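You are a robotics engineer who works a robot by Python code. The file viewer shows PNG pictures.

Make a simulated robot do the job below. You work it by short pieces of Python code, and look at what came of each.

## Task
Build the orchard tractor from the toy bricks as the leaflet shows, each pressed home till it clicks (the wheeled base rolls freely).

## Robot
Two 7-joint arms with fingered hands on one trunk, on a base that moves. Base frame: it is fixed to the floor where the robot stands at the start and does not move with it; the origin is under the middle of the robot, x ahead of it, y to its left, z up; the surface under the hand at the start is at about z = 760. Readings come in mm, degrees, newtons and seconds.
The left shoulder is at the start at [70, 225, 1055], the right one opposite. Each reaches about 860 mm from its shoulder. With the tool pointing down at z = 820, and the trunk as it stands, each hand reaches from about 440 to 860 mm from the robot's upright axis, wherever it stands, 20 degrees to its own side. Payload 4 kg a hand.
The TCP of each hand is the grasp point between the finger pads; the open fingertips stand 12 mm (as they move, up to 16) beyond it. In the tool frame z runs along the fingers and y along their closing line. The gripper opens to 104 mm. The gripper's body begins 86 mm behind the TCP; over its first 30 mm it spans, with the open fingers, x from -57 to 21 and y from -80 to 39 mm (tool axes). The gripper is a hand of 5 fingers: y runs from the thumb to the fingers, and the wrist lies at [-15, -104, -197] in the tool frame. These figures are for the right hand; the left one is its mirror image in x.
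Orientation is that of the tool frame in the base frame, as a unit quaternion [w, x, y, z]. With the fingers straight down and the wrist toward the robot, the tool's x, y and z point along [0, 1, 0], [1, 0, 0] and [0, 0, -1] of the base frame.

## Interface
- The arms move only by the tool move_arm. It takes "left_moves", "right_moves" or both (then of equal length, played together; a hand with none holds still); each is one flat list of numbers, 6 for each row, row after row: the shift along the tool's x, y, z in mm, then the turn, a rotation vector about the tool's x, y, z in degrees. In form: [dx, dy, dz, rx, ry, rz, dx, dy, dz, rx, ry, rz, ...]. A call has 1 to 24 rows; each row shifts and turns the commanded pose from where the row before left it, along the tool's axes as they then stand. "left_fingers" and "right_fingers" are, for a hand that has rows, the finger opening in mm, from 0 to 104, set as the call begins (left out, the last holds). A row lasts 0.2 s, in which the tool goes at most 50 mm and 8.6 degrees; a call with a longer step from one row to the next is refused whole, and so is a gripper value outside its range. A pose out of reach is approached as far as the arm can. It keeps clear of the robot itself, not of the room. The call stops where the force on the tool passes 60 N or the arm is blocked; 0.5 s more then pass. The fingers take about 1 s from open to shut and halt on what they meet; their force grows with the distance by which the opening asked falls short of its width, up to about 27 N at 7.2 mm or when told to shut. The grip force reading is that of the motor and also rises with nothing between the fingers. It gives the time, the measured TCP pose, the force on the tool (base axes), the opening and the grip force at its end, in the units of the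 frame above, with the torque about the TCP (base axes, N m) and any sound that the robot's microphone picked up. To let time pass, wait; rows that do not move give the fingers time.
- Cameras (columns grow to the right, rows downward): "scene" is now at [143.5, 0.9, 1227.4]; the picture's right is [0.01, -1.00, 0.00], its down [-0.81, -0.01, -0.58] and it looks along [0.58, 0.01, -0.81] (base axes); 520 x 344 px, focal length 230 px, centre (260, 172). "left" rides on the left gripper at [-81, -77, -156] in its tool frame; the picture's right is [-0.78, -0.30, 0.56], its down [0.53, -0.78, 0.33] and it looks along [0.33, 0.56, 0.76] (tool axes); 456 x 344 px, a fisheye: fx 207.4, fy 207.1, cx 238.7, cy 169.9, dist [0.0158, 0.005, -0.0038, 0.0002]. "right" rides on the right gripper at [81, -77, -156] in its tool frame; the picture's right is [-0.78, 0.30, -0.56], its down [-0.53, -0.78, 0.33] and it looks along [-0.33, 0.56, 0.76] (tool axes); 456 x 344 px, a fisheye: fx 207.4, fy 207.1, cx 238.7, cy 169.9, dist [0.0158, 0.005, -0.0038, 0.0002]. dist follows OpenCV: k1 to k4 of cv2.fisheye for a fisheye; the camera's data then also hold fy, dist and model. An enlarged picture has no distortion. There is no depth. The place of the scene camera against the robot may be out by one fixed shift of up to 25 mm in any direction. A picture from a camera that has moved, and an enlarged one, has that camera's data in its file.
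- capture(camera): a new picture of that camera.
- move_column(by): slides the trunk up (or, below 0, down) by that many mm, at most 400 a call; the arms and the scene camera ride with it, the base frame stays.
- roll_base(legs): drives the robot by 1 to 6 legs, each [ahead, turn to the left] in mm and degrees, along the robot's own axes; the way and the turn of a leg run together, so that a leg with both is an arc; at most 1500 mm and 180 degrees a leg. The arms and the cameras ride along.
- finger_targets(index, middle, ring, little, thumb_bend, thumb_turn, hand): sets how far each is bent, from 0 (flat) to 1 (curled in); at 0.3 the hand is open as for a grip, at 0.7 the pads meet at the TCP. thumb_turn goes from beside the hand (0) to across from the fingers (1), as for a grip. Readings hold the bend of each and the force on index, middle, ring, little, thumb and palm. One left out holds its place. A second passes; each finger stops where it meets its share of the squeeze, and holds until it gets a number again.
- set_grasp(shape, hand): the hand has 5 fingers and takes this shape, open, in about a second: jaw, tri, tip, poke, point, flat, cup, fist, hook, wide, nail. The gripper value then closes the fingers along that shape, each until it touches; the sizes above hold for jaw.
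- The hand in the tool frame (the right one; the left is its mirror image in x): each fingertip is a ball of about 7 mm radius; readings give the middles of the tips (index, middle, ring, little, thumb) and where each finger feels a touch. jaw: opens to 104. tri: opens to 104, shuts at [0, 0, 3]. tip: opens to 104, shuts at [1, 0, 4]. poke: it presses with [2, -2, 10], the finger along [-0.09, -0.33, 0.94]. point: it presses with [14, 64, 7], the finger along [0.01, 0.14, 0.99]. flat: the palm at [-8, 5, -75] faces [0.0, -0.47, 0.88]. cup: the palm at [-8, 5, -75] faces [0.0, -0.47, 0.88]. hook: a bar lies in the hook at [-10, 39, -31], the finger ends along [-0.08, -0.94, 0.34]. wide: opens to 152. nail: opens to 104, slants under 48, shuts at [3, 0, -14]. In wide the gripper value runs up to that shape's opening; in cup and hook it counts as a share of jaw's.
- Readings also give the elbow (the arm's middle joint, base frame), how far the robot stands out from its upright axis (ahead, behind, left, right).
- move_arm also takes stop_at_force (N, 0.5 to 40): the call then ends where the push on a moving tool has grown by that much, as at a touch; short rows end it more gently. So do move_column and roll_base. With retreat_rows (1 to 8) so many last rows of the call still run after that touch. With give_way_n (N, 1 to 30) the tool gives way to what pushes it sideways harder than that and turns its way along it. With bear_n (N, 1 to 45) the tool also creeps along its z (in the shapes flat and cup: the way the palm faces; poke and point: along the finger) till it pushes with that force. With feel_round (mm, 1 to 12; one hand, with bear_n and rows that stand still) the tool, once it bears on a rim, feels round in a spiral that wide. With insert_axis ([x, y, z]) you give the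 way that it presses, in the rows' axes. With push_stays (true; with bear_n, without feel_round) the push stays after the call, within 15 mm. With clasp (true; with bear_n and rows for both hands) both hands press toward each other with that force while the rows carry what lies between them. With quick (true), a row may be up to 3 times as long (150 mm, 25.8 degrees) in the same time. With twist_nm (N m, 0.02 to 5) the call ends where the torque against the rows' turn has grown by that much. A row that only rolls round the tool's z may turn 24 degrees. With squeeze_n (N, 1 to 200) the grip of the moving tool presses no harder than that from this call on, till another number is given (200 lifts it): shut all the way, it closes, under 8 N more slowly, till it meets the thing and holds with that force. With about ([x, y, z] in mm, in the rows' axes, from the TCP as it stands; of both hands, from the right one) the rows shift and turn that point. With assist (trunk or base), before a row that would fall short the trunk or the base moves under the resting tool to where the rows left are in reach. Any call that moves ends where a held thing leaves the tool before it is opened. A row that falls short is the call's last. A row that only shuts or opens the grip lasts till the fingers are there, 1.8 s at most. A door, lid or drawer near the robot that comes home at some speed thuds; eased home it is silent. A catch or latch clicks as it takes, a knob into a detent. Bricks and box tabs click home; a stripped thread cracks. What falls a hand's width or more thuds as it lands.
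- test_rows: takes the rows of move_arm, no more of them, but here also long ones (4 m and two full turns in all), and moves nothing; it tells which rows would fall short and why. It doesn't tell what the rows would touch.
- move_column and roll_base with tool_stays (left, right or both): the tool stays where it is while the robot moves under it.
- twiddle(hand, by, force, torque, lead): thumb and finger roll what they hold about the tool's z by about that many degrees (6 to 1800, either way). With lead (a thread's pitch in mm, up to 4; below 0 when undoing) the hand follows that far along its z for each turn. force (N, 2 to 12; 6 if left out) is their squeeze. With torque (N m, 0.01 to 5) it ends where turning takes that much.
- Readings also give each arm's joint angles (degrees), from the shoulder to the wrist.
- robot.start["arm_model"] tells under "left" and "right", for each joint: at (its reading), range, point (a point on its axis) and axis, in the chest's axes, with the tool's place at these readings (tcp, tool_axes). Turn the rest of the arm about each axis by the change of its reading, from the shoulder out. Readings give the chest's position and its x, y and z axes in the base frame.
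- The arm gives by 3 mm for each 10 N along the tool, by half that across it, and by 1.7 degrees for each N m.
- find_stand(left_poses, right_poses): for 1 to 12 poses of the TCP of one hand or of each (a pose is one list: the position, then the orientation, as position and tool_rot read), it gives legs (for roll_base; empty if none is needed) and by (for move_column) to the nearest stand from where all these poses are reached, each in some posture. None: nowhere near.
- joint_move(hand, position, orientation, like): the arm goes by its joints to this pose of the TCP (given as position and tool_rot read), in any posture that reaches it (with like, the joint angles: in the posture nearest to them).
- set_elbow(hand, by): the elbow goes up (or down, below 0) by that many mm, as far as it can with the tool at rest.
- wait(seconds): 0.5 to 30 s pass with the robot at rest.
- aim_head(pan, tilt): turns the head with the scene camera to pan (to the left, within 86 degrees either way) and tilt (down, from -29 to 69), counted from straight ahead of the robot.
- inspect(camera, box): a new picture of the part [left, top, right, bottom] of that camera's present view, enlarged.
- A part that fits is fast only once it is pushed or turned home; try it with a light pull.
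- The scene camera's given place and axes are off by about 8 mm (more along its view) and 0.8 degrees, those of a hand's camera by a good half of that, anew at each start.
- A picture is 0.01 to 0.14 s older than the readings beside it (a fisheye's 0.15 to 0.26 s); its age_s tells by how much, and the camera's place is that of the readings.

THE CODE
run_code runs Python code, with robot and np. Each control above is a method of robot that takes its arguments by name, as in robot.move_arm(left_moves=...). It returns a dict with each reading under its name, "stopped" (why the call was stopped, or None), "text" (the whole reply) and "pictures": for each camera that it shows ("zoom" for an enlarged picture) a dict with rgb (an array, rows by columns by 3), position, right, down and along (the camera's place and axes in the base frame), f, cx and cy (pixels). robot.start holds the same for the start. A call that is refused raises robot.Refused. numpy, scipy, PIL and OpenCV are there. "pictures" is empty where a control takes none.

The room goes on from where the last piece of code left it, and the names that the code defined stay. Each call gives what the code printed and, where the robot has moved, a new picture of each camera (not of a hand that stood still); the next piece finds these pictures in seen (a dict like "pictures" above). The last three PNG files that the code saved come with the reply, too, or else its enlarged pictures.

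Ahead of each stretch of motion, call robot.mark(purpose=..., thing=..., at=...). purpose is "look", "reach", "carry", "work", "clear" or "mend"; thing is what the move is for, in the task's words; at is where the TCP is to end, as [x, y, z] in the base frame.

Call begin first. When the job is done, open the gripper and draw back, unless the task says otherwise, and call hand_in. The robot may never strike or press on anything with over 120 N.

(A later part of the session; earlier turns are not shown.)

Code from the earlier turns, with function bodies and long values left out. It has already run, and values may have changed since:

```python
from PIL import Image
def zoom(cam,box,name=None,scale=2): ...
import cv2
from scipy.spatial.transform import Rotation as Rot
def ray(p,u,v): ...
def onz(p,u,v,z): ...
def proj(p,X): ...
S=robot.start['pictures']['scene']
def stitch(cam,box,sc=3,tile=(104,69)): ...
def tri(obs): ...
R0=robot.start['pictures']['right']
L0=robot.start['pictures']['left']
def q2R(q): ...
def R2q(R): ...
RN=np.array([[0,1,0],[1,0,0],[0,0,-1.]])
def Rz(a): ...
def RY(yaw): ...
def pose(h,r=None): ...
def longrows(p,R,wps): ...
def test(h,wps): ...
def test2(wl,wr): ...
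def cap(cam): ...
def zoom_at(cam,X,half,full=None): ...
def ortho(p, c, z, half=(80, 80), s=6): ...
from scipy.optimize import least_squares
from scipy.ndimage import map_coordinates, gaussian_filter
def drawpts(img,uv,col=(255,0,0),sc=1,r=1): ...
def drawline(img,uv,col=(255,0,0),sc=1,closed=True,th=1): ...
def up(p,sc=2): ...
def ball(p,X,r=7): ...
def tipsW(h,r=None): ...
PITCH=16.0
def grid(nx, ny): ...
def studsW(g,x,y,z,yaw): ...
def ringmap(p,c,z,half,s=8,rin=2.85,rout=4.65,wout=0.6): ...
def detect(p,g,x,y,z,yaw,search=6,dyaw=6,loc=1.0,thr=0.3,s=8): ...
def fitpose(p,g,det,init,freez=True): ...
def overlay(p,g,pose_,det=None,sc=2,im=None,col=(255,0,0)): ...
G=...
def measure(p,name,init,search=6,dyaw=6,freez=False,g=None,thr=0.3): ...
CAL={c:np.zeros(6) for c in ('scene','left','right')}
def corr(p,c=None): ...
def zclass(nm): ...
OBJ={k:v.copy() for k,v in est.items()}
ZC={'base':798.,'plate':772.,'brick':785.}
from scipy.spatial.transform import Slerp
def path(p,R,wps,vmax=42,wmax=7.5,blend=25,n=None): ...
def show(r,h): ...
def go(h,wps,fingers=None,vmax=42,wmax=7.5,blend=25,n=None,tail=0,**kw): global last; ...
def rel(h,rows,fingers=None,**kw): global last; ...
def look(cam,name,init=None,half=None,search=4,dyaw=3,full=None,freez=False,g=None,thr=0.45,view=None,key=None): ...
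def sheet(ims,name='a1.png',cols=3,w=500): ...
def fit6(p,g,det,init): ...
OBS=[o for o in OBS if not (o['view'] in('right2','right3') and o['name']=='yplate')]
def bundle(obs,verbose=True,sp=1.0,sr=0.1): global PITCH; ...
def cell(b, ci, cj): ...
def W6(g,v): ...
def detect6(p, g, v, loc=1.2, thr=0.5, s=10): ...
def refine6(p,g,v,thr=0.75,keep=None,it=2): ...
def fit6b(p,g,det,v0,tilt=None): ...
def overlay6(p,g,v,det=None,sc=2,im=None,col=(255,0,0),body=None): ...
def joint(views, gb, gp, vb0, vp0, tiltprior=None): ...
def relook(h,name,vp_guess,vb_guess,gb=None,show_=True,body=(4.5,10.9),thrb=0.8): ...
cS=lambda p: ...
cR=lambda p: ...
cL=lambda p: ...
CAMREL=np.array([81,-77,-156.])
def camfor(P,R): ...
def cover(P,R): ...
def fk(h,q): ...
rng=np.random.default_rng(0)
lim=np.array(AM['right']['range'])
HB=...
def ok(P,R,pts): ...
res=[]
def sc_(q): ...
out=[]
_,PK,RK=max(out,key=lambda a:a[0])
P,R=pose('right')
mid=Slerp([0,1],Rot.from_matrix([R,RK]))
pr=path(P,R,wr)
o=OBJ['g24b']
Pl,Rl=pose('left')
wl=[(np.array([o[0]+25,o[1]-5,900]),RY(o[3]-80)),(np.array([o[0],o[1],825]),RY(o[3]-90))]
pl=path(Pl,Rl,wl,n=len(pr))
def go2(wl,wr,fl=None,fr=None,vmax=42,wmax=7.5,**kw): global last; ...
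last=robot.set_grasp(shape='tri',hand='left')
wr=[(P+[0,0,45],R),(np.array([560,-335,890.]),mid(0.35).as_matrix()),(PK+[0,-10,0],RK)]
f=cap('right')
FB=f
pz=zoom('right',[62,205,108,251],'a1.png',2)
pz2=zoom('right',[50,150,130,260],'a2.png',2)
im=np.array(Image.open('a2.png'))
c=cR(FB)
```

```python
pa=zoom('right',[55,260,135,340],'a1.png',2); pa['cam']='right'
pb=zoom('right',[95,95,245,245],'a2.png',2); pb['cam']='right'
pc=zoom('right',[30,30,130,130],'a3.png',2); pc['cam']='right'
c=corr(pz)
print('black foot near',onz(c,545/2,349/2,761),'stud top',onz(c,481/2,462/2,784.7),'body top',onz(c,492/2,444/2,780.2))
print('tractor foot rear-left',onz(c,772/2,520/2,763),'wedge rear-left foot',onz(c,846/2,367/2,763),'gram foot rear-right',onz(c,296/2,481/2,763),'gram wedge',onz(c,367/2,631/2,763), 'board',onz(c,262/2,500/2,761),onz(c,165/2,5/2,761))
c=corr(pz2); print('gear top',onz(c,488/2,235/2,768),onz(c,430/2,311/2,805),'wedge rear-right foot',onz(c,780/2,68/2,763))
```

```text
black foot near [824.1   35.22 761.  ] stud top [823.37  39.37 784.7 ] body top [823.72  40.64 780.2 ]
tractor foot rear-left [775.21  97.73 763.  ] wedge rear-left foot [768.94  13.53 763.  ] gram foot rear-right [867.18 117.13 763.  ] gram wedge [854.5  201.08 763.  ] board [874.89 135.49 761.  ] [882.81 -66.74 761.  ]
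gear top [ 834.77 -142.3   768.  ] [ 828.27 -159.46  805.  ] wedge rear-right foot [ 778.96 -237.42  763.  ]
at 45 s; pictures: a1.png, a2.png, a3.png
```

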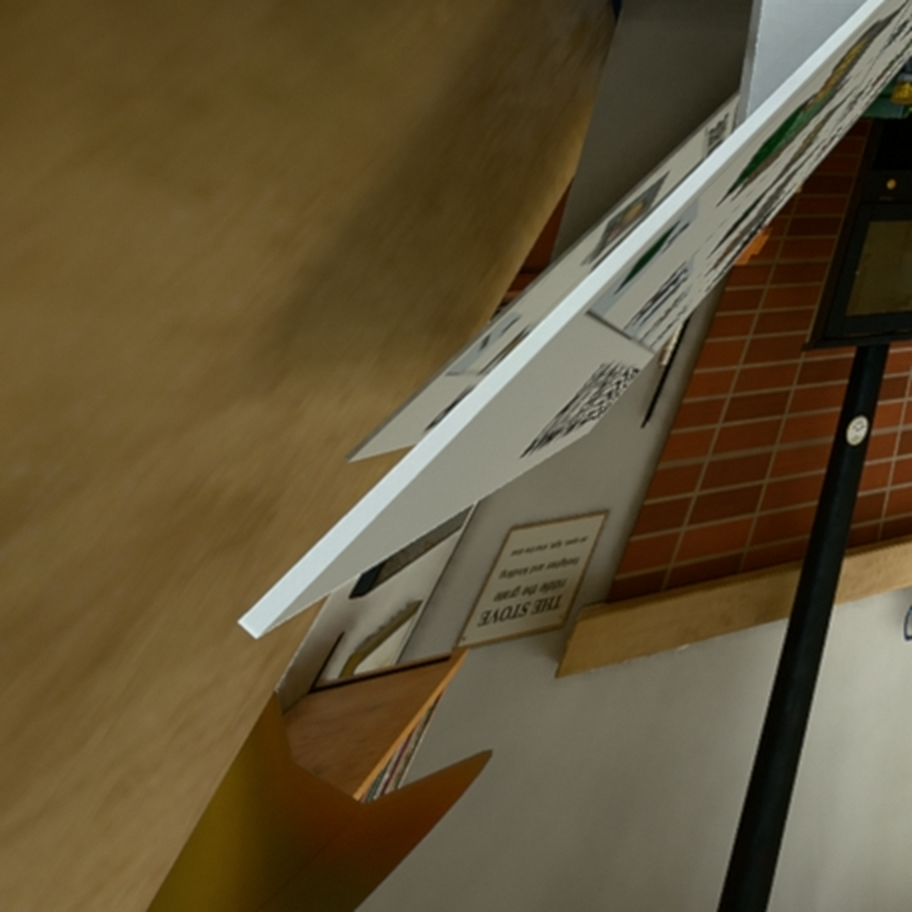

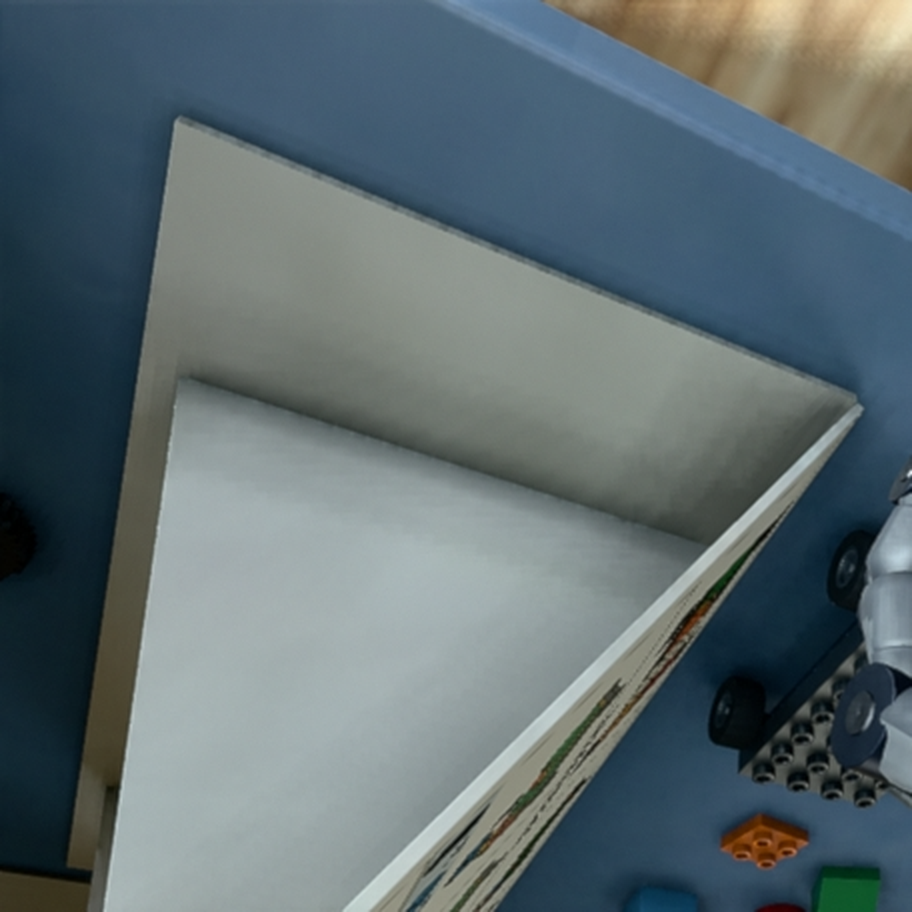

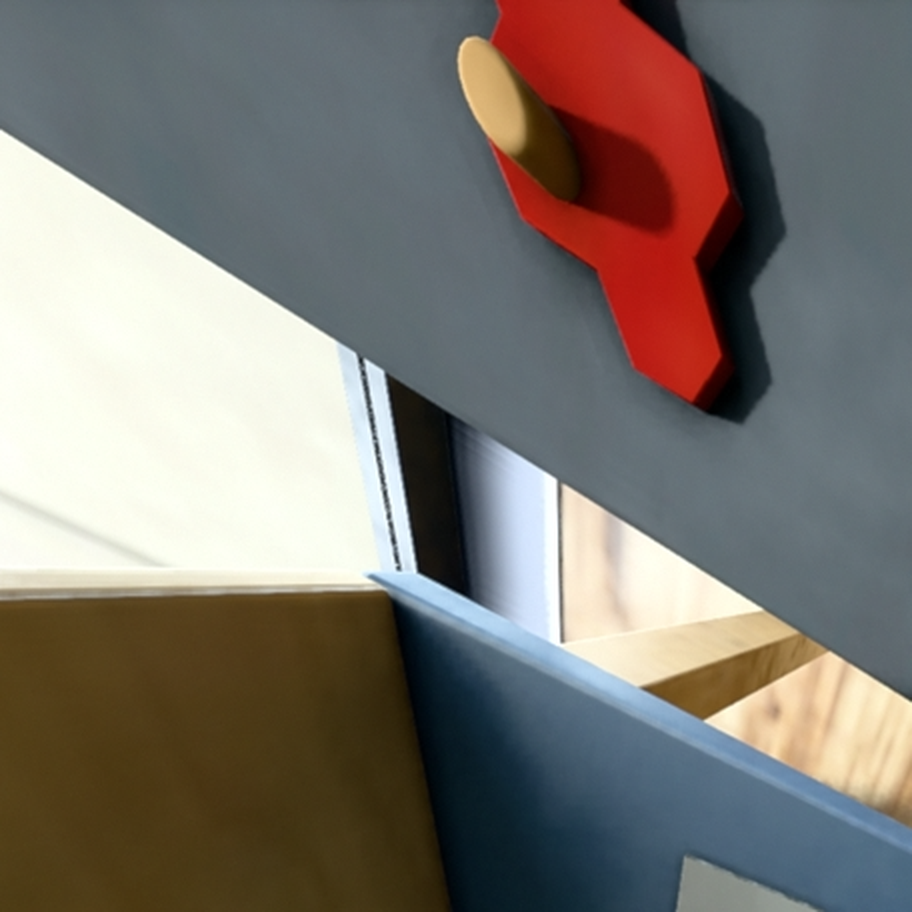

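```python
ca=corr(pa); cb=corr(pb)
TR=tri([(cS(S),1180/3,12/3),(cR(R0),290,80),(ca,256/2,638/2)]); print('TR',TR)
print('BR',onz(cb,862/2,407/2,764),'foot RR',onz(cb,178/2,120/2,763),'wedge RR',onz(cb,180/2,378/2,763))
print('gram TR',tri([(ca,350/2,460/2),(cL(L0),215,50)]))
# wedge rear edge on its right face (plane through its foot line)
A_=onz(cb,180/2,378/2,763);B_=onz(cb,700/2,543/2,763); n_=np.cross(B_-A_,[0,0,1]); print(A_,B_)
def onplane(p,u,v,A,n): d=ray(p,u,v); return p['position']+d*((A-p['position'])@n)/(d@n)
print('wedge edge',onplane(cb,108/2,905/2,A_,n_),onplane(ca,735/2,125/2,A_,n_))
f=cap('left'); ims=[]
for nm in ['g24b','brown','red','slope','g24a']:
    v,det,q=look('left',nm,full=f,search=5,view='left1',thr=0.6)
    if v is not None: ims.append(overlay(q,G[nm],v,det))
sheet(ims,cols=5,w=320)
```

```text
TR (array([ 752.4 , -316.75, 1025.07]), [2.4, 2.0, 1.7])
BR [ 601.08 -325.62  764.  ] foot RR [ 791.35 -319.94  763.  ] wedge RR [ 778.42 -236.97  763.  ]
gram TR (array([ 827.54,  120.38, 1025.1 ]), [2.1, 2.1])
[ 778.42 -236.97  763.  ] [ 616.68 -243.94  763.  ]
wedge edge [ 736.2  -238.79  907.76] [ 725.83 -239.24  954.85]
left g24b [384.97 227.81 784.68   4.61] [-1.55 -0.39  0.   -0.31] 8 0.056
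left brown [380.48  43.23 784.68   4.1 ] [-2.36  0.3   0.   -0.2 ] 8 0.025
left red [439.01  24.19 784.68  10.49] [-2.4  -0.11  0.   -0.48] 4 0.011
left slope [425.29 -21.42 784.68  18.12] [-2.66  0.17  0.   -0.51] 2 0.001
left g24a [ 427.63 -182.06  784.68  -75.46] [-3.26  0.57  0.   -0.53] 8 0.067
at 45 s; pictures: a1.png
```

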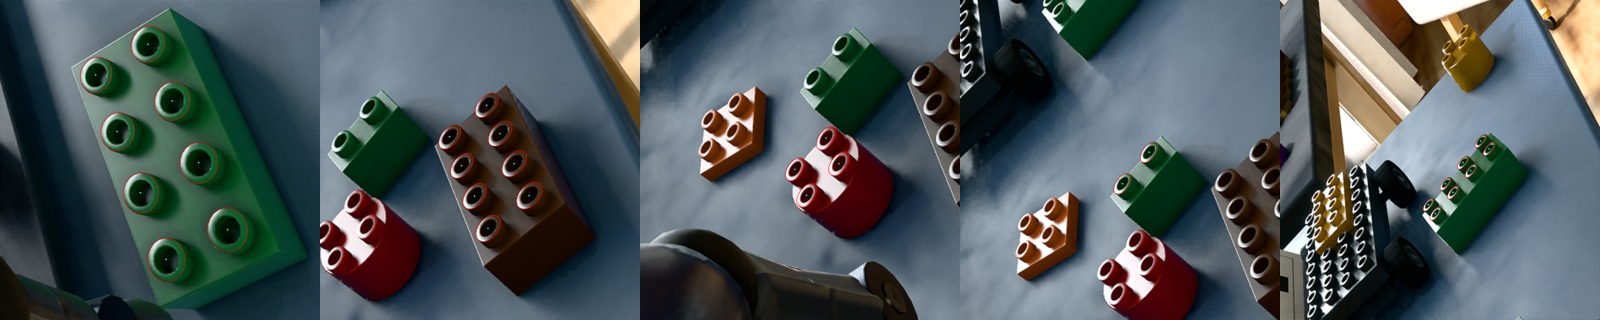

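```python
bundle(OBS)
P,R=pose('left')
v,det,q=look('left','g24b',full=f,search=5,freez=True); print('in tool',R.T@(v[:3]-P)); print(last['left_fingertips'])
im=overlay(corr(zoom_at('left',v[:3]+[0,0,15],60)),G['g24b'],v); q2=corr(zoom_at('left',v[:3]+[0,0,15],60))
for X in tipsW('left')[[0,1,4]]: drawline(im,ball(q2,X),(0,255,0),2)
sheet([im],w=800)
```

```text
cost 105.87602436908364 700 pitch 16.00091836988371 {'base': 797.6, 'plate': 772.14, 'brick': 784.75} [2.51 2.51 2.51]
scene [18.63 -2.99  5.1   0.18  0.23  0.73] [1.79 2.11 2.42 0.11 0.15 0.18]
left [-2.76  0.41  3.83 -0.39 -0.45 -0.18] [1.61 1.32 2.07 0.13 0.1  0.16]
right [ 0.51  3.73 -3.15 -0.19  0.09  0.14] [1.68 1.59 2.16 0.12 0.09 0.15]
base [ 527.18 -215.28  797.6     1.13] [1.77 1.08 0.19]
blue [509.28  35.94 784.75   3.48] [1.19 1.04 0.21]
brown [381.9   43.49 784.75   4.24] [1.18 1.07 0.19]
g22 [489.89  92.   784.75  12.6 ] [1.11 1.03 0.2 ]
g24a [ 429.8  -182.26  784.75  -75.02] [1.68 1.07 0.19]
g24b [385.79 228.69 784.75   4.85] [1.01 1.06 0.19]
orange [493.88 -56.57 772.14 -12.24] [1.38 1.05 0.2 ]
red [440.47  24.8  784.75  10.9 ] [1.21 1.04 0.2 ]
slope [426.96 -21.1  784.75  18.58] [1.3  1.05 0.25]
white [538.99 347.34 772.14 -49.16] [1.09 1.09 0.26]
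yplate [553.52 -79.38 772.14  -0.89] [1.43 1.08 0.19]
yround [ 409.35 -337.32  784.75  -10.26] [2.11 1.11 0.23]
S1 [ 0.05 -0.01  0.02  0.    0.01  0.02]
left0 [ 0.03  0.09  0.56  0.01 -0.04  0.1 ]
left1 [-0.31 -0.04 -0.18 -0.04  0.01 -0.13]
right0 [ 0.32  0.68  0.92  0.03 -0.14  0.05]
right1 [ 1.75  1.16 -1.37 -0.04 -0.   -0.04]
right3 [-0.64 -0.23  0.54  0.03  0.1   0.01]
right4 [-1.11 -1.26 -0.55 -0.04  0.03 -0.02]
left g24b [385.43 228.82 785.09   4.71] [-0.35  0.13  0.34 -0.14] 8 0.052
in tool [-1.31 -0.18 40.62]
[[-9.1, 45.4, 4.3], [9.0, 45.9, 3.9], [25.5, -7.6, -55.3], [36.1, -8.2, -62.6], [-0.4, -46.4, 3.6]]
at 45 s; pictures: a1.png
```

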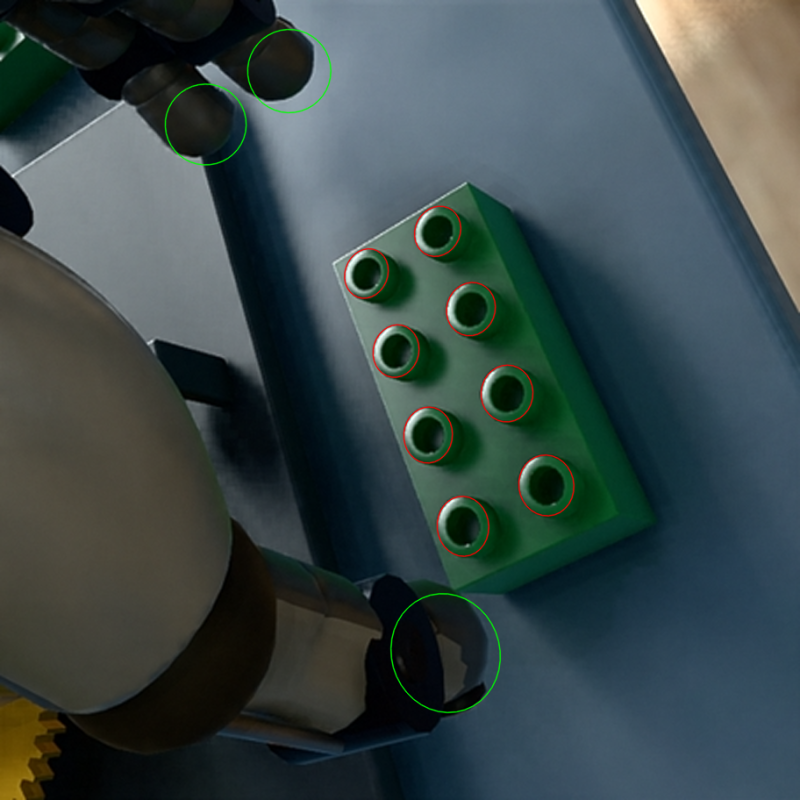

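```python
src=None
def bundle(obs,verbose=True,sp=0.9,sr=0.1):
    global PITCH
    PITCH=16.0
    names=sorted({o['name'] for o in obs}); views=sorted({o['view'] for o in obs}); cams=['scene','left','right']
    x0=np.concatenate([CAL[c] for c in cams]+[[ZC['base'],ZC['plate'],ZC['brick']]]+[OBJ[n][[0,1,3]] for n in names]+[np.zeros(6*len(views))])
    zi={'base':18,'plate':19,'brick':20}; nv=21+3*len(names)
    def res(x):
        out=[]; cache={}
        for o in obs:
            ci=cams.index(o['cam']); k=names.index(o['name']); vi=views.index(o['view'])
            if vi not in cache:
                c=corr(o['p'],x[6*ci:6*ci+6]+x[nv+6*vi:nv+6*vi+6]); cache[vi]={a:c[a] for a in('position','right','down','along')}
            q=dict(o['p'],**cache[vi]); a=x[21+3*k:24+3*k]; z=x[zi[zclass(o['name'])]]
            W=studsW(G[o['name'].split('@')[0]][o['det'][:,0].astype(int)],a[0],a[1],z,a[2])
            sc=np.linalg.norm(W[0]-q['position'])/q['f']
            w=1/(0.2 if o['cam']=='scene' else 0.08)/np.sqrt(max(1,len(W)/6))
            out.append(((proj(q,W)-o['det'][:,1:3])*sc*w).ravel())
        out.append(x[0:3]/18);out.append(x[3:6]/0.6)
        for c in (6,12): out.append(x[c:c+3]/3);out.append(x[c+3:c+6]/0.35)
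        out.append([(x[19]-770.3)/0.5,(x[20]-x[19]-12.8)/0.2])
        V=x[nv:].reshape(-1,6); out.append((V[:,:3]/sp).ravel()); out.append((V[:,3:]/sr).ravel())
        return np.concatenate(out)
    o=least_squares(res,x0,loss='soft_l1',f_scale=2,x_scale='jac',max_nfev=15); x=o.x
    for i,c in enumerate(cams): CAL[c]=x[6*i:6*i+6]
    for k in zi: ZC[k]=x[zi[k]]
    for k,n in enumerate(names): OBJ[n]=np.array([x[21+3*k],x[22+3*k],ZC[zclass(n)],x[23+3*k]])
    if verbose:
        print('cost',round(o.cost,1),len(o.fun),{k:round(float(v),2) for k,v in ZC.items()},CAL)
        print({n:OBJ[n] for n in names})
bundle(OBS)
v,det,q=look('left','g24b',full=f,search=5,freez=True); d=R.T@(v[:3]-P); print('in tool',d)
robot.mark(purpose='reach',thing='green 2x4 brick',at=[float(v[0]),float(v[1]),775.3])
dz=d[2]+7.6
rel('left',[[d[0]*.4,d[1]*.4,dz*.2,0,0,0],[d[0]*.6,d[1]*.6,dz*.35,0,0,0.2],[0,0,dz*.3,0,0,0],[0,0,dz*.15,0,0,0]])
rel('left',[[0]*6],fingers=0,squeeze_n=200)
print(last['left_fingertips'])
P,R=pose('left')
v,det,q=look('left','g24b',search=5,freez=True,half=42); v6,det,e=refine6(q,G['g24b'],v); print(v6,e,'in tool',R.T@(v6[:3]-P))
sheet([overlay6(q,G['g24b'],v6,det,body=[4.5,23.7]),up(zoom_at('scene',v[:3]+[0,22,10],60))],w=700)
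```

```text
cost 241.7 700 {'base': 797.42, 'plate': 772.05, 'brick': 784.55} {'scene': array([18.69, -2.96,  4.93,  0.18,  0.23,  0.73]), 'left': array([-2.66,  0.5 ,  4.03, -0.4 , -0.46, -0.15]), 'right': array([ 0.6 ,  3.6 , -3.29, -0.18,  0.1 ,  0.12])}
{'base': array([ 527.33, -215.48,  797.42,    1.16]), 'blue': array([509.3 ,  36.  , 784.55,   3.51]), 'brown': array([381.78,  43.5 , 784.55,   4.24]), 'g22': array([489.87,  91.96, 784.55,  12.67]), 'g24a': array([ 429.73, -182.44,  784.55,  -75.03]), 'g24b': array([385.61, 228.84, 784.55,   4.86]), 'orange': array([493.9 , -56.61, 772.05, -12.24]), 'red': array([440.41,  24.79, 784.55,  10.94]), 'slope': array([426.91, -21.14, 784.55,  18.63]), 'white': array([538.81, 347.49, 772.05, -49.15]), 'yplate': array([553.61, -79.42, 772.05,  -0.86]), 'yround': array([ 409.28, -337.7 ,  784.55,  -10.33])}
left g24b [385.53 228.82 784.87   4.69] [-0.08 -0.02  0.32 -0.18] 8 0.052
in tool [-1.21 -0.18 40.84]
t=46.2 left P=[388.2 227.7 775.6] rpy=[ -0.33   0.24 -85.53] F=[-0.3, 0.4, 0.3] T=[-0.01, 0.01, 0.01] gap=76.3 grip=0.1 ff=[0.0, 0.1, 0.0, 0.0, 0.1, 0.0] stopped=None
    left joints allow a turn about the tool's z of: [160.0, -70.0]
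t=47.7 left P=[388.3 227.7 775.7] rpy=[ -0.33   0.24 -85.41] F=[-0.2, -1.1, 0.1] T=[0.03, 0.06, 0.02] gap=53.5 grip=26.8 ff=[13.9, 12.8, 0.0, 0.1, 26.6, 0.1] stopped=None
    left_touch: [[-7.9, 32.1, 3.4], [9.2, 31.4, 3.4], -, -, [-0.4, -31.6, 2.5]]
    left joints allow a turn about the tool's z of: [160.0, -70.0]
[[-8.4, 36.3, 3.6], [9.0, 36.6, 4.2], [24.5, -7.8, -59.5], [36.0, -7.6, -65.6], [-0.9, -36.5, 3.1]]
left g24b [385.61 227.66 786.26   4.13] [ 0.01 -1.18  1.71 -0.74] 8 0.073
[385.79 227.53 785.99  -0.26  -1.01   4.14] 0.05409163794496676 in tool [ -2.57  -0.08 -10.27]
at 48 s; pictures: scene, left, a1.png
```

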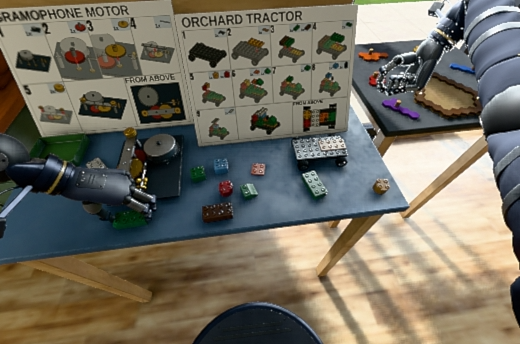

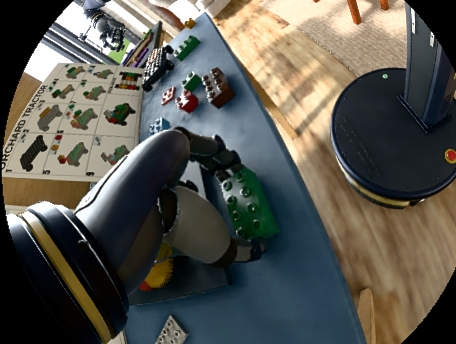

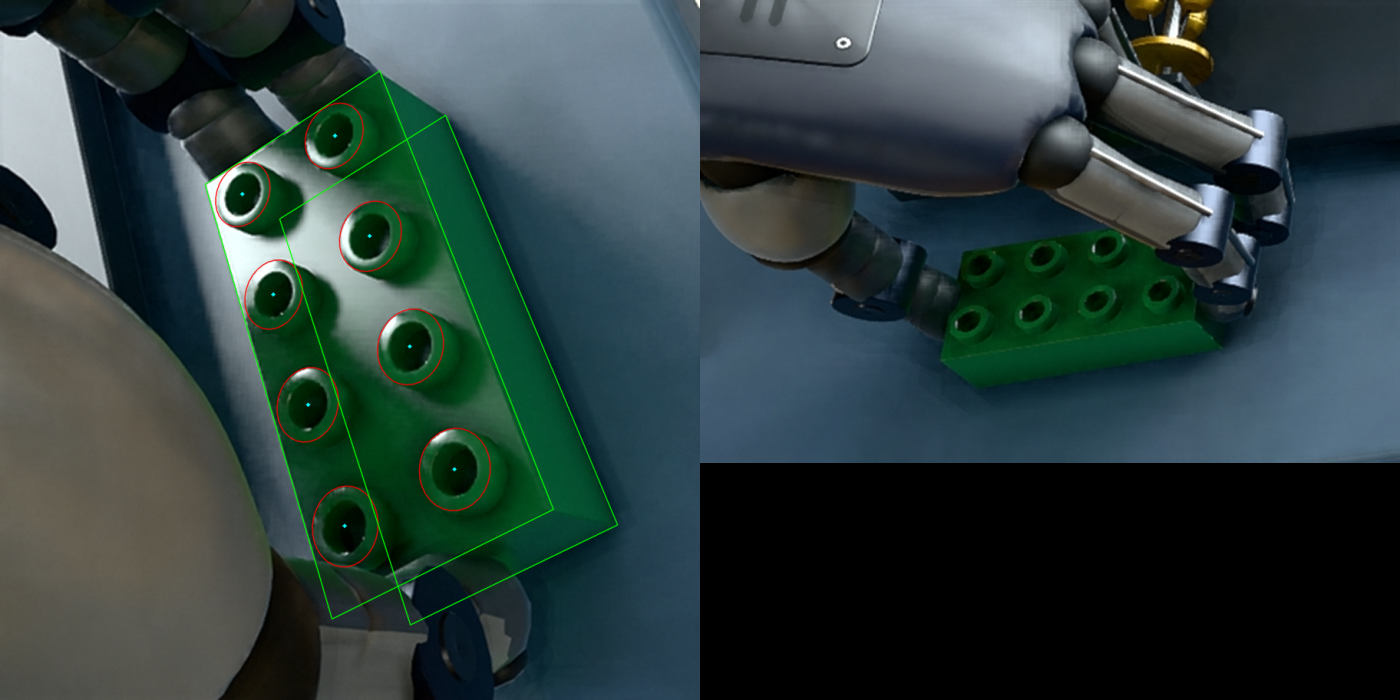

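```python
INH=R.T@(v6[:3]-P); dyaw=v6[5]-(-85.41)
b=OBJ['base'].copy(); b[3]=0.9
T=cell(b,2.5,1.5); ty=b[3]+90-dyaw; Rt=RY(ty)
tg=T+[0,1.0,6+23.7]-Rt@INH; print(T,tg,ty)
robot.mark(purpose='carry',thing='green 2x4 brick',at=[float(x) for x in tg])
wl=[(P+[-2,-3,45],RY(-85.4)),(np.array([392,150,850.]),RY(-72)),(np.array([tg[0]-15,tg[1]+25,850.]),RY(ty-3)),(tg,Rt)]
pl=path(P,R,wl); print(len(pl),robot.test_rows(left_moves=longrows(P,R,pl))['text'][:200])
go('left',wl)
```

```text
[ 527.08 -199.48  797.42] [ 527.09 -195.91  816.85] 1.3484285518817245
16 every row is in reach
left fingertips at the last pose, as now bent (base frame): [[564.0, -202.0, 814.0], [564.0, -185.0, 814.0], [520.0, -170.0, 878.0], [519.0, -159.0, 884.0], [492.0, -196.0, 815.0
t=51.4 left P=[ 529.1 -196.2  815.2] rpy=[0.24 0.08 1.13] F=[-0.9, 0.5, -0.2] T=[0.0, -0.03, 0.05] gap=51.3 grip=26.8 ff=[14.9, 12.4, 0.0, 0.1, 27.2, 0.1] stopped=None
    left_touch: [[-8.7, 31.1, 3.5], [8.8, 30.7, 4.0], -, -, [0.0, -31.3, 3.1]]
    left joints allow a turn about the tool's z of: [120.0, -10.0]
at 51 s; pictures: scene, left
```

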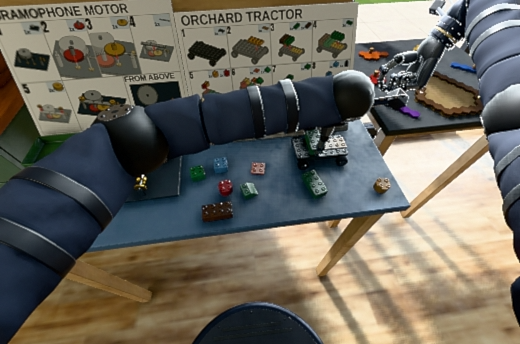

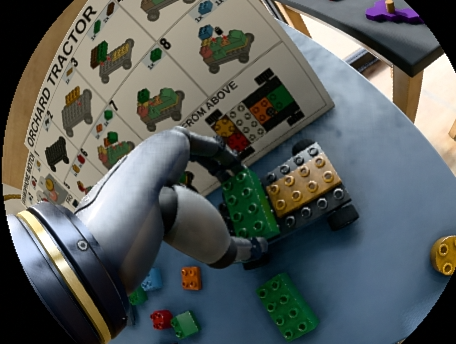

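```python
H=np.zeros((8,4)); HAS=np.ones((8,4),bool)   # top level (plate units) of each column i (rear..front), row j (near..far)
H[4:8,1:3]=1
def asm():
    return np.array([[(j-1.5)*16,-(i-3.5)*16,H[i,j]*6.4] for i in range(8) for j in range(4) if HAS[i,j]])
def AW(A,v): return v[:3]+A@Rz(v[3]).T
def asm_detect(q,A,v,search=0.,loc=1.0,thr=0.8):
    out=[]; shifts=[]
    for z in np.unique(A[:,2]):
        idx=np.where(A[:,2]==z)[0]
        det,b=detect(q,A[idx,:2]/16,v[0],v[1],v[2]+z,v[3],search=search,dyaw=0,loc=loc,thr=thr)
        for d in det: out.append([idx[int(d[0])],*d[1:]])
    return np.array(out).reshape(-1,4)
def asm_fit(L,A,v0):
    def res(v):
        o=[]
        for q,det in L:
            W=AW(A,v)[det[:,0].astype(int)]; o.append(((proj(q,W)-det[:,1:3])*np.linalg.norm(W-q['position'],axis=1)[:,None]/q['f']).ravel())
        return np.concatenate(o+[(v-v0)*[0.005,0.005,0.01,0.01]])
    o=least_squares(res,v0,loss='cauchy',f_scale=0.08)
    return o.x,o.fun[:-4].reshape(-1,2)
def asm_look(cam,v0,full=None,half=62,thr=0.8,center=None):
    A=asm(); full=corr(dict(full or cap(cam),cam=cam)); v0=np.array(v0,float)
    q=corr(zoom_at(cam,v0[:3]+[0,0,A[:,2].mean()] if center is None else center,half,full))
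    # coarse search over x,y,z on ring maps
    maps={}; s=6
    for z in np.unique(A[:,2]):
        sc,_=ringmap(q,v0[:2],v0[2]+z,(48.,80.),s); maps[z]=cv2.dilate(sc,np.ones((3,3),np.uint8))
    best=(-9,)
    W0=AW(A,v0); d=np.arange(-5,5.01,.4); DX,DY=np.meshgrid(d,d,indexing='ij')
    for dz in (-3,-1.5,0,1.5,3):
        tot=0
        for k,X in enumerate(W0):
            zz=X[2]; C=q['position']; t=(zz-C[2])/(zz+dz-C[2])
            x=C[0]+(X[0]+DX-C[0])*t; y=C[1]+(X[1]+DY-C[1])*t
            tot=tot+np.clip(map_coordinates(maps[A[k,2]],[(v0[0]+48-x)*s-.5,(v0[1]+80-y)*s-.5],order=1)-0.45,0,1)
        i=np.unravel_index(tot.argmax(),tot.shape)
        if tot[i]>best[0]: best=(tot[i],DX[i],DY[i],dz)
    v=v0+[best[1],best[2],best[3],0]
    for it in range(2):
        det=asm_detect(q,A,v,loc=1.2 if it==0 else 0.7,thr=thr); v,r=asm_fit([(q,det)],A,v)
    good=np.linalg.norm(r,axis=1)<0.3; det=det[good]; v,r=asm_fit([(q,det)],A,v)
    print(cam,'asm',v,len(det),'rms',np.sqrt((r**2).mean()).round(3))
    return v,det,q
def asm_overlay(q,v,det,sc=2,im=None):
    im=up(q,sc) if im is None else im; t=np.linspace(0,2*np.pi,30)
    for X in AW(asm(),v)[det[:,0].astype(int)]: drawline(im,proj(q,X+4.65*np.stack([np.cos(t),np.sin(t),0*t],1)),(255,0,0),sc)
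    return im
def part_look(cam,name,v0,full=None,half=None,thr=0.7,search=4,tilt=None):
    g=G[name]; full=corr(dict(full or cap(cam),cam=cam)); v=np.array(v0,float)
    if len(v)==4: v=np.r_[v[:3],0,0,v[3]]
    q=corr(zoom_at(cam,v[:3]-[0,0,5],half or (42 if len(g)>4 else 30),full))
    det,b_=detect(q,g,v[0],v[1],v[2],v[5],search=search,dyaw=4); v=np.r_[b_[:3],v[3:5],b_[3]]
    for it in range(3):
        det=detect6(q,g,v,thr=thr); v,e=fit6b(q,g,det,v,tilt)
    print(cam,name,v,len(det),'rms',round(e,3),det[:,3])
    return v,det,q
def tool_yaw(h):
    P,R=pose(h); return Rot.from_matrix(R@RN.T).as_euler('xyz',degrees=True)[2]
def check(h,name,ci,cj,lvl,hgt,vb,inh,pyaw,tilt=None,save=True,scene=True):
    P,R=pose(h); f=cap(h)
    vb,db,qb=asm_look(h,vb,f)
    vp,dp,qp=part_look(h,name,np.r_[P+R@inh,tool_yaw(h)+pyaw],f,tilt=tilt)
    Rm=Rot.from_euler('xyz',vp[3:],degrees=True).as_matrix()
    bot=vp[:3]-Rm[:,2]*(hgt+4.5); T=cell(vb,ci,cj)+[0,0,lvl*6.4-4.5]
    dy=(vp[5]-vb[3]+45)%90-45
    print('in tool',R.T@(vp[:3]-P),'| bottom minus seat',bot-T,'tilt',vp[3:5],'yaw err',round(dy,2))
    if save:
        ims=[asm_overlay(qb,vb,db),overlay6(qp,G[name],vp,dp,body=[4.5,4.5+hgt])]
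        if scene: ims.append(up(zoom_at('scene',bot+[0,20,0],50)))
        sheet(ims,cols=3,w=530)
    return vb,vp,bot-T,dy,R.T@(vp[:3]-P)
vb,vp,err,dy,INH=check('left','g24b',2.5,1.5,0,19.2,b,INH,dyaw)
```

```text
left asm [ 525.46 -216.15  795.38    0.73] 16 rms 0.077
left g24b [ 526.51 -198.48  823.09   -0.07   -1.92   90.71] 8 rms 0.024 [1.13 1.1  1.09 1.07 0.98 1.04 1.07 1.  ]
in tool [-2.2  -2.64 -7.9 ] | bottom minus seat [1.28 2.46 8.52] tilt [-0.07 -1.92] yaw err -0.02
at 51 s; pictures: a1.png
```

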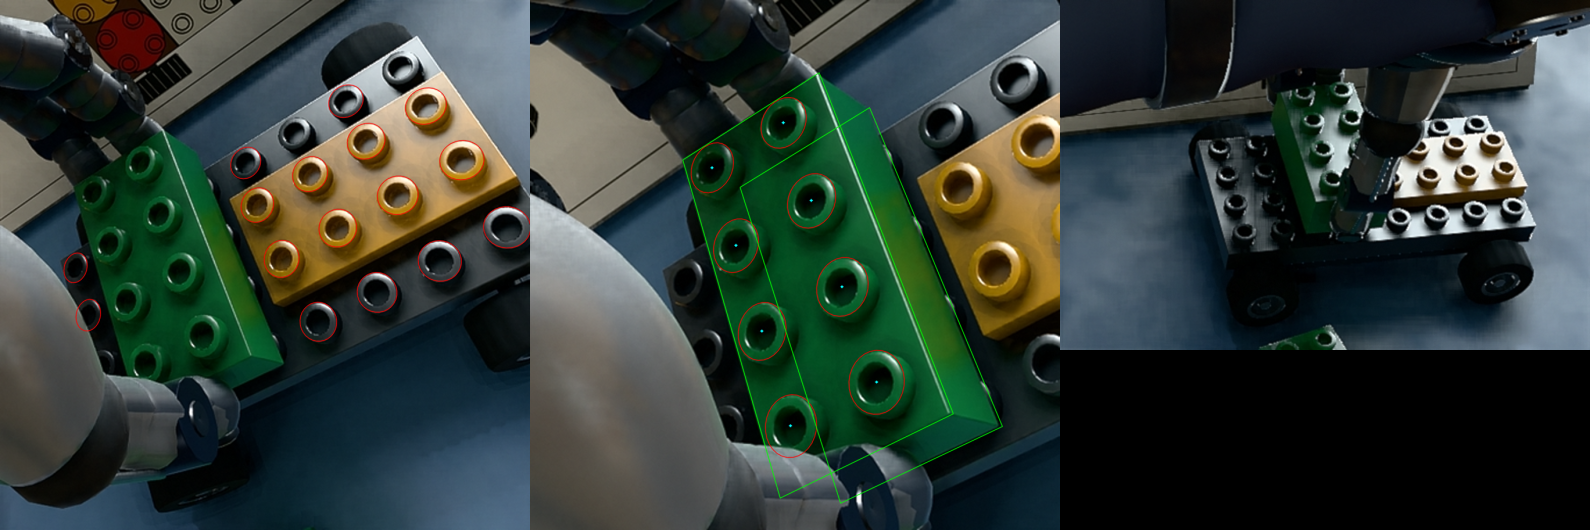

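```python
def adjust(h,dW,rotW=(0,0,0),pivot=None,n=2,**kw):
    P,R=pose(h); Q=Rot.from_rotvec(rotW,degrees=True).as_matrix(); pivot=P if pivot is None else np.array(pivot)
    P2=pivot+Q@(P-pivot)+dW
    return go(h,[(P2,Q@R)],n=n,**kw)
def level_rot(vp):
    n_=Rot.from_euler('xyz',vp[3:],degrees=True).as_matrix()[:,2]; return np.degrees(np.cross(n_,[0,0,1]))
f=cap('left');P,R=pose('left'); print(R.T@(f['position']-P),last['left_fingertips'])
lr=level_rot(vp); print(lr)
robot.mark(purpose='carry',thing='green 2x4 brick',at=[527.8,-198.3,812.])
adjust('left',np.array([0,0.35,5.6])-err,lr*0.7+[0,0,-dy],pivot=P+[0,-2,-15])
vb,vp,err,dy,INH=check('left','g24b',2.5,1.5,0,19.2,vb,INH,dyaw)
f=cap('left');P,R=pose('left'); print(R.T@(f['position']-P),last['left_fingertips'])
```

```text
[ -80.7   -78.74 -154.54] [[-8.9, 34.7, 3.8], [9.0, 36.6, 4.2], [25.2, -4.3, -65.9], [36.8, -4.4, -71.1], [-0.3, -36.9, 3.0]]
[-1.92  0.04  0.  ]
t=52.1 left P=[ 525.7 -197.3  812.3] rpy=[-0.97  0.17  1.46] F=[0.3, 0.6, -0.3] T=[0.0, 0.0, 0.04] gap=51.3 grip=27.0 ff=[14.8, 12.4, 0.0, 0.0, 27.1, 0.0] stopped=None
    left_touch: [[-8.4, 31.5, 3.3], [9.0, 30.9, 3.9], -, -, [0.1, -31.8, 2.1]]
    left joints allow a turn about the tool's z of: [120.0, -10.0]
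left asm [ 525.13 -215.97  797.4     0.9 ] 16 rms 0.094
left g24b [ 524.56 -199.8   821.73    0.08   -0.92   90.86] 8 rms 0.021 [1.14 1.1  1.1  1.07 0.98 1.04 1.06 0.99]
in tool [-2.63 -1.23 -9.39] | bottom minus seat [-0.35  0.56  5.14] tilt [ 0.08 -0.92] yaw err -0.04
[ -80.91  -77.69 -155.92] [[-8.9, 34.7, 3.8], [9.0, 36.6, 4.2], [25.2, -4.3, -65.9], [36.8, -4.4, -71.1], [-0.3, -36.9, 3.0]]
at 52 s; pictures: scene, a1.png
```

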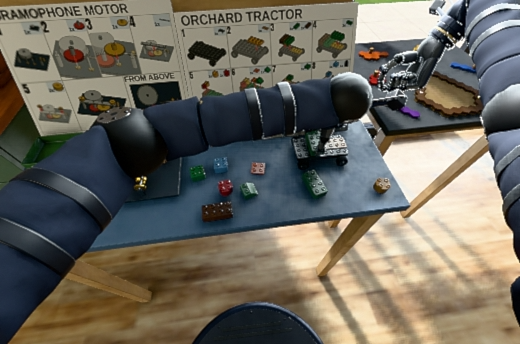

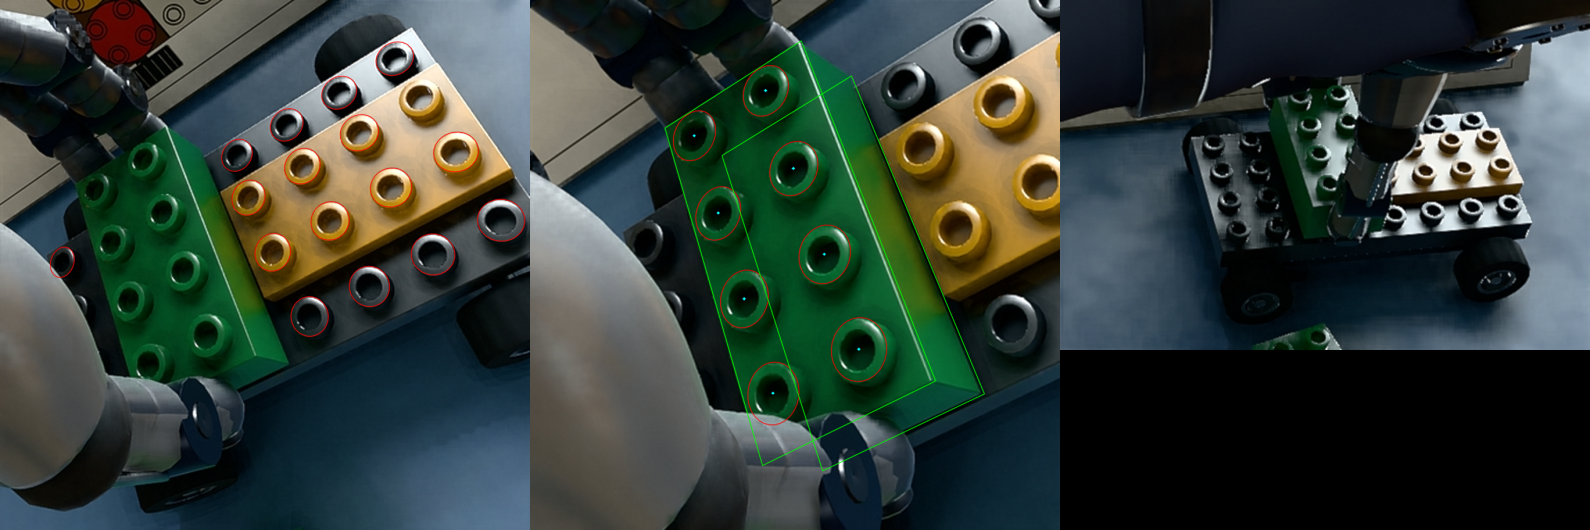

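```python
def press(h,corr_xy,depth=22,force=28,first=1.5,step=2.5):
    P,R=pose(h); rows=[list(R.T@np.array([corr_xy[0],corr_xy[1],-first]))+[0,0,0]]
    n=int(np.ceil((depth-first)/step)); rows+=[list(R.T@np.array([0,0,-step]))+[0,0,0]]*n
    return rel(h,rows,stop_at_force=force)
robot.mark(purpose='work',thing='green 2x4 brick',at=[526.,-198.,807.])
press('left',[0.35,-0.45],first=1.0)
print(last['left_fingertips'])
vb,vp,err,dy,INH2=check('left','g24b',2.5,1.5,0,19.2,vb,INH,dyaw)
```

```text
t=54.6 left P=[ 527.2 -199.5  805.8] rpy=[-1.63 -0.63  1.31] F=[-0.1, 0.4, 26.0] T=[0.02, -0.07, 0.0] gap=51.0 grip=26.7 ff=[15.5, 13.7, 0.1, 0.1, 29.4, 0.0] stopped=None
    left_touch: [[-9.0, 30.8, 3.3], [9.2, 31.8, 5.1], -, -, [-1.4, -34.0, 3.6]]
    left joints allow a turn about the tool's z of: [120.0, -10.0]
    heard: click
[[-8.9, 34.7, 3.8], [8.2, 34.8, 4.0], [25.2, -4.3, -65.9], [36.8, -4.4, -71.1], [-1.3, -37.1, 3.4]]
left asm [ 526.72 -219.78  798.13    1.72] 16 rms 0.1
left g24b [ 526.34 -203.8   817.28    0.13   -0.29   91.8 ] 8 rms 0.026 [1.14 1.1  1.08 1.07 0.98 1.03 1.05 0.97]
in tool [ -4.61  -0.83 -11.36] | bottom minus seat [ 0.04  0.1  -0.05] tilt [ 0.13 -0.29] yaw err 0.08
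at 55 s; pictures: scene, left, a1.png
```

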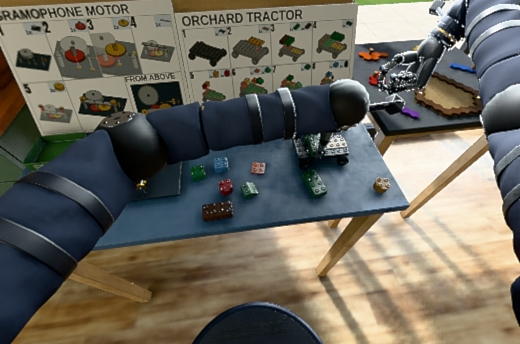

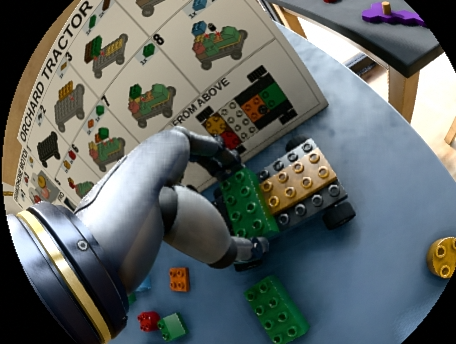

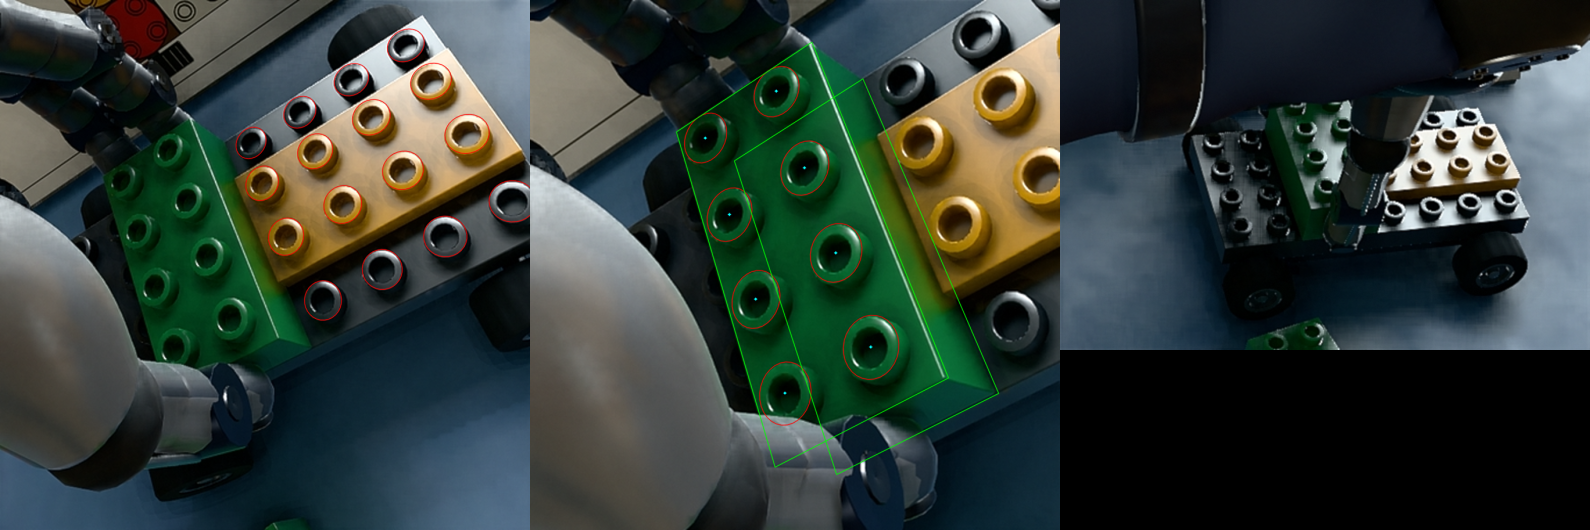

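```python
H[2:4,:]=3
def unload(h,d):
    P,R=pose(h); u=R.T@np.array([0,0,1.]); return rel(h,[list(u*d*0.55)+[0,0,0],list(u*d*0.45)+[0,0,0]])
robot.mark(purpose='clear',thing='green 2x4 brick',at=[527.,-199.,850.])
unload('left',16)
P,R=pose('left')
rel('left',[[0,0,0,0,0,0],[0,0,-1,0,0,0]],fingers=78)
o=OBJ['brown']; Rt=RY(o[3]-90); tg=np.array([o[0]-0.5,o[1],775.5])
robot.mark(purpose='reach',thing='brown 2x4 brick',at=[float(x) for x in tg])
P,R=pose('left')
wl=[(P+[0,0,45],R),(np.array([410,10,850.]),RY(o[3]-80)),(tg+[0,0,45],Rt),(tg,Rt)]
pl=path(P,R,wl,blend=18); print(len(pl),robot.test_rows(left_moves=longrows(P,R,pl))['text'][:200])
go('left',wl,blend=18)
P,R=pose('left'); v,det,q=part_look('left','brown',o); print('in tool',R.T@(v[:3]-P))
sheet([overlay6(q,G['brown'],v,det)],w=500)
```

```text
t=55.4 left P=[ 527.6 -197.3  805.5] rpy=[-0.97  0.01  1.13] F=[1.0, 0.3, 0.8] T=[0.0, -0.05, 0.02] gap=50.5 grip=26.6 ff=[15.2, 12.0, 0.0, 0.0, 27.5, 0.0] stopped=None
    left_touch: [[-9.6, 31.3, 3.5], [9.0, 30.7, 4.2], -, -, [-1.0, -32.9, 2.7]]
    left joints allow a turn about the tool's z of: [120.0, -10.0]
t=57.1 left P=[ 528.4 -197.7  809.2] rpy=[-0.89  0.25  1.29] F=[-0.3, 0.4, 0.6] T=[-0.01, 0.01, 0.01] gap=76.2 grip=0.0 ff=[0.0, 0.1, 0.1, 0.0, 0.0, 0.1] stopped=None
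    left joints allow a turn about the tool's z of: [120.0, -10.0]
16 every row is in reach
left fingertips at the last pose, as now bent (base frame): [[374.0, -4.0, 769.0], [392.0, -3.0, 769.0], [403.0, 52.0, 829.0], [415.0, 54.0, 834.0], [375.0, 89.0, 769.0]]
t=60.8 left P=[379.1  43.2 772.4] rpy=[  0.11  -0.23 -85.53] F=[0.4, 0.7, 0.9] T=[0.05, 0.04, 0.04] gap=76.2 grip=0.1 ff=[0.0, 0.0, 0.0, 0.0, 0.1, 0.0] stopped=None
    left joints allow a turn about the tool's z of: [190.0, -150.0]
left brown [382.25  43.79 783.07  -0.69  -0.6    4.17] 8 rms 0.079 [1.   1.05 1.01 1.07 1.16 1.01 1.1  0.78]
in tool [  3.21  -0.3  -10.66]
at 61 s; pictures: scene, left, a1.png
```

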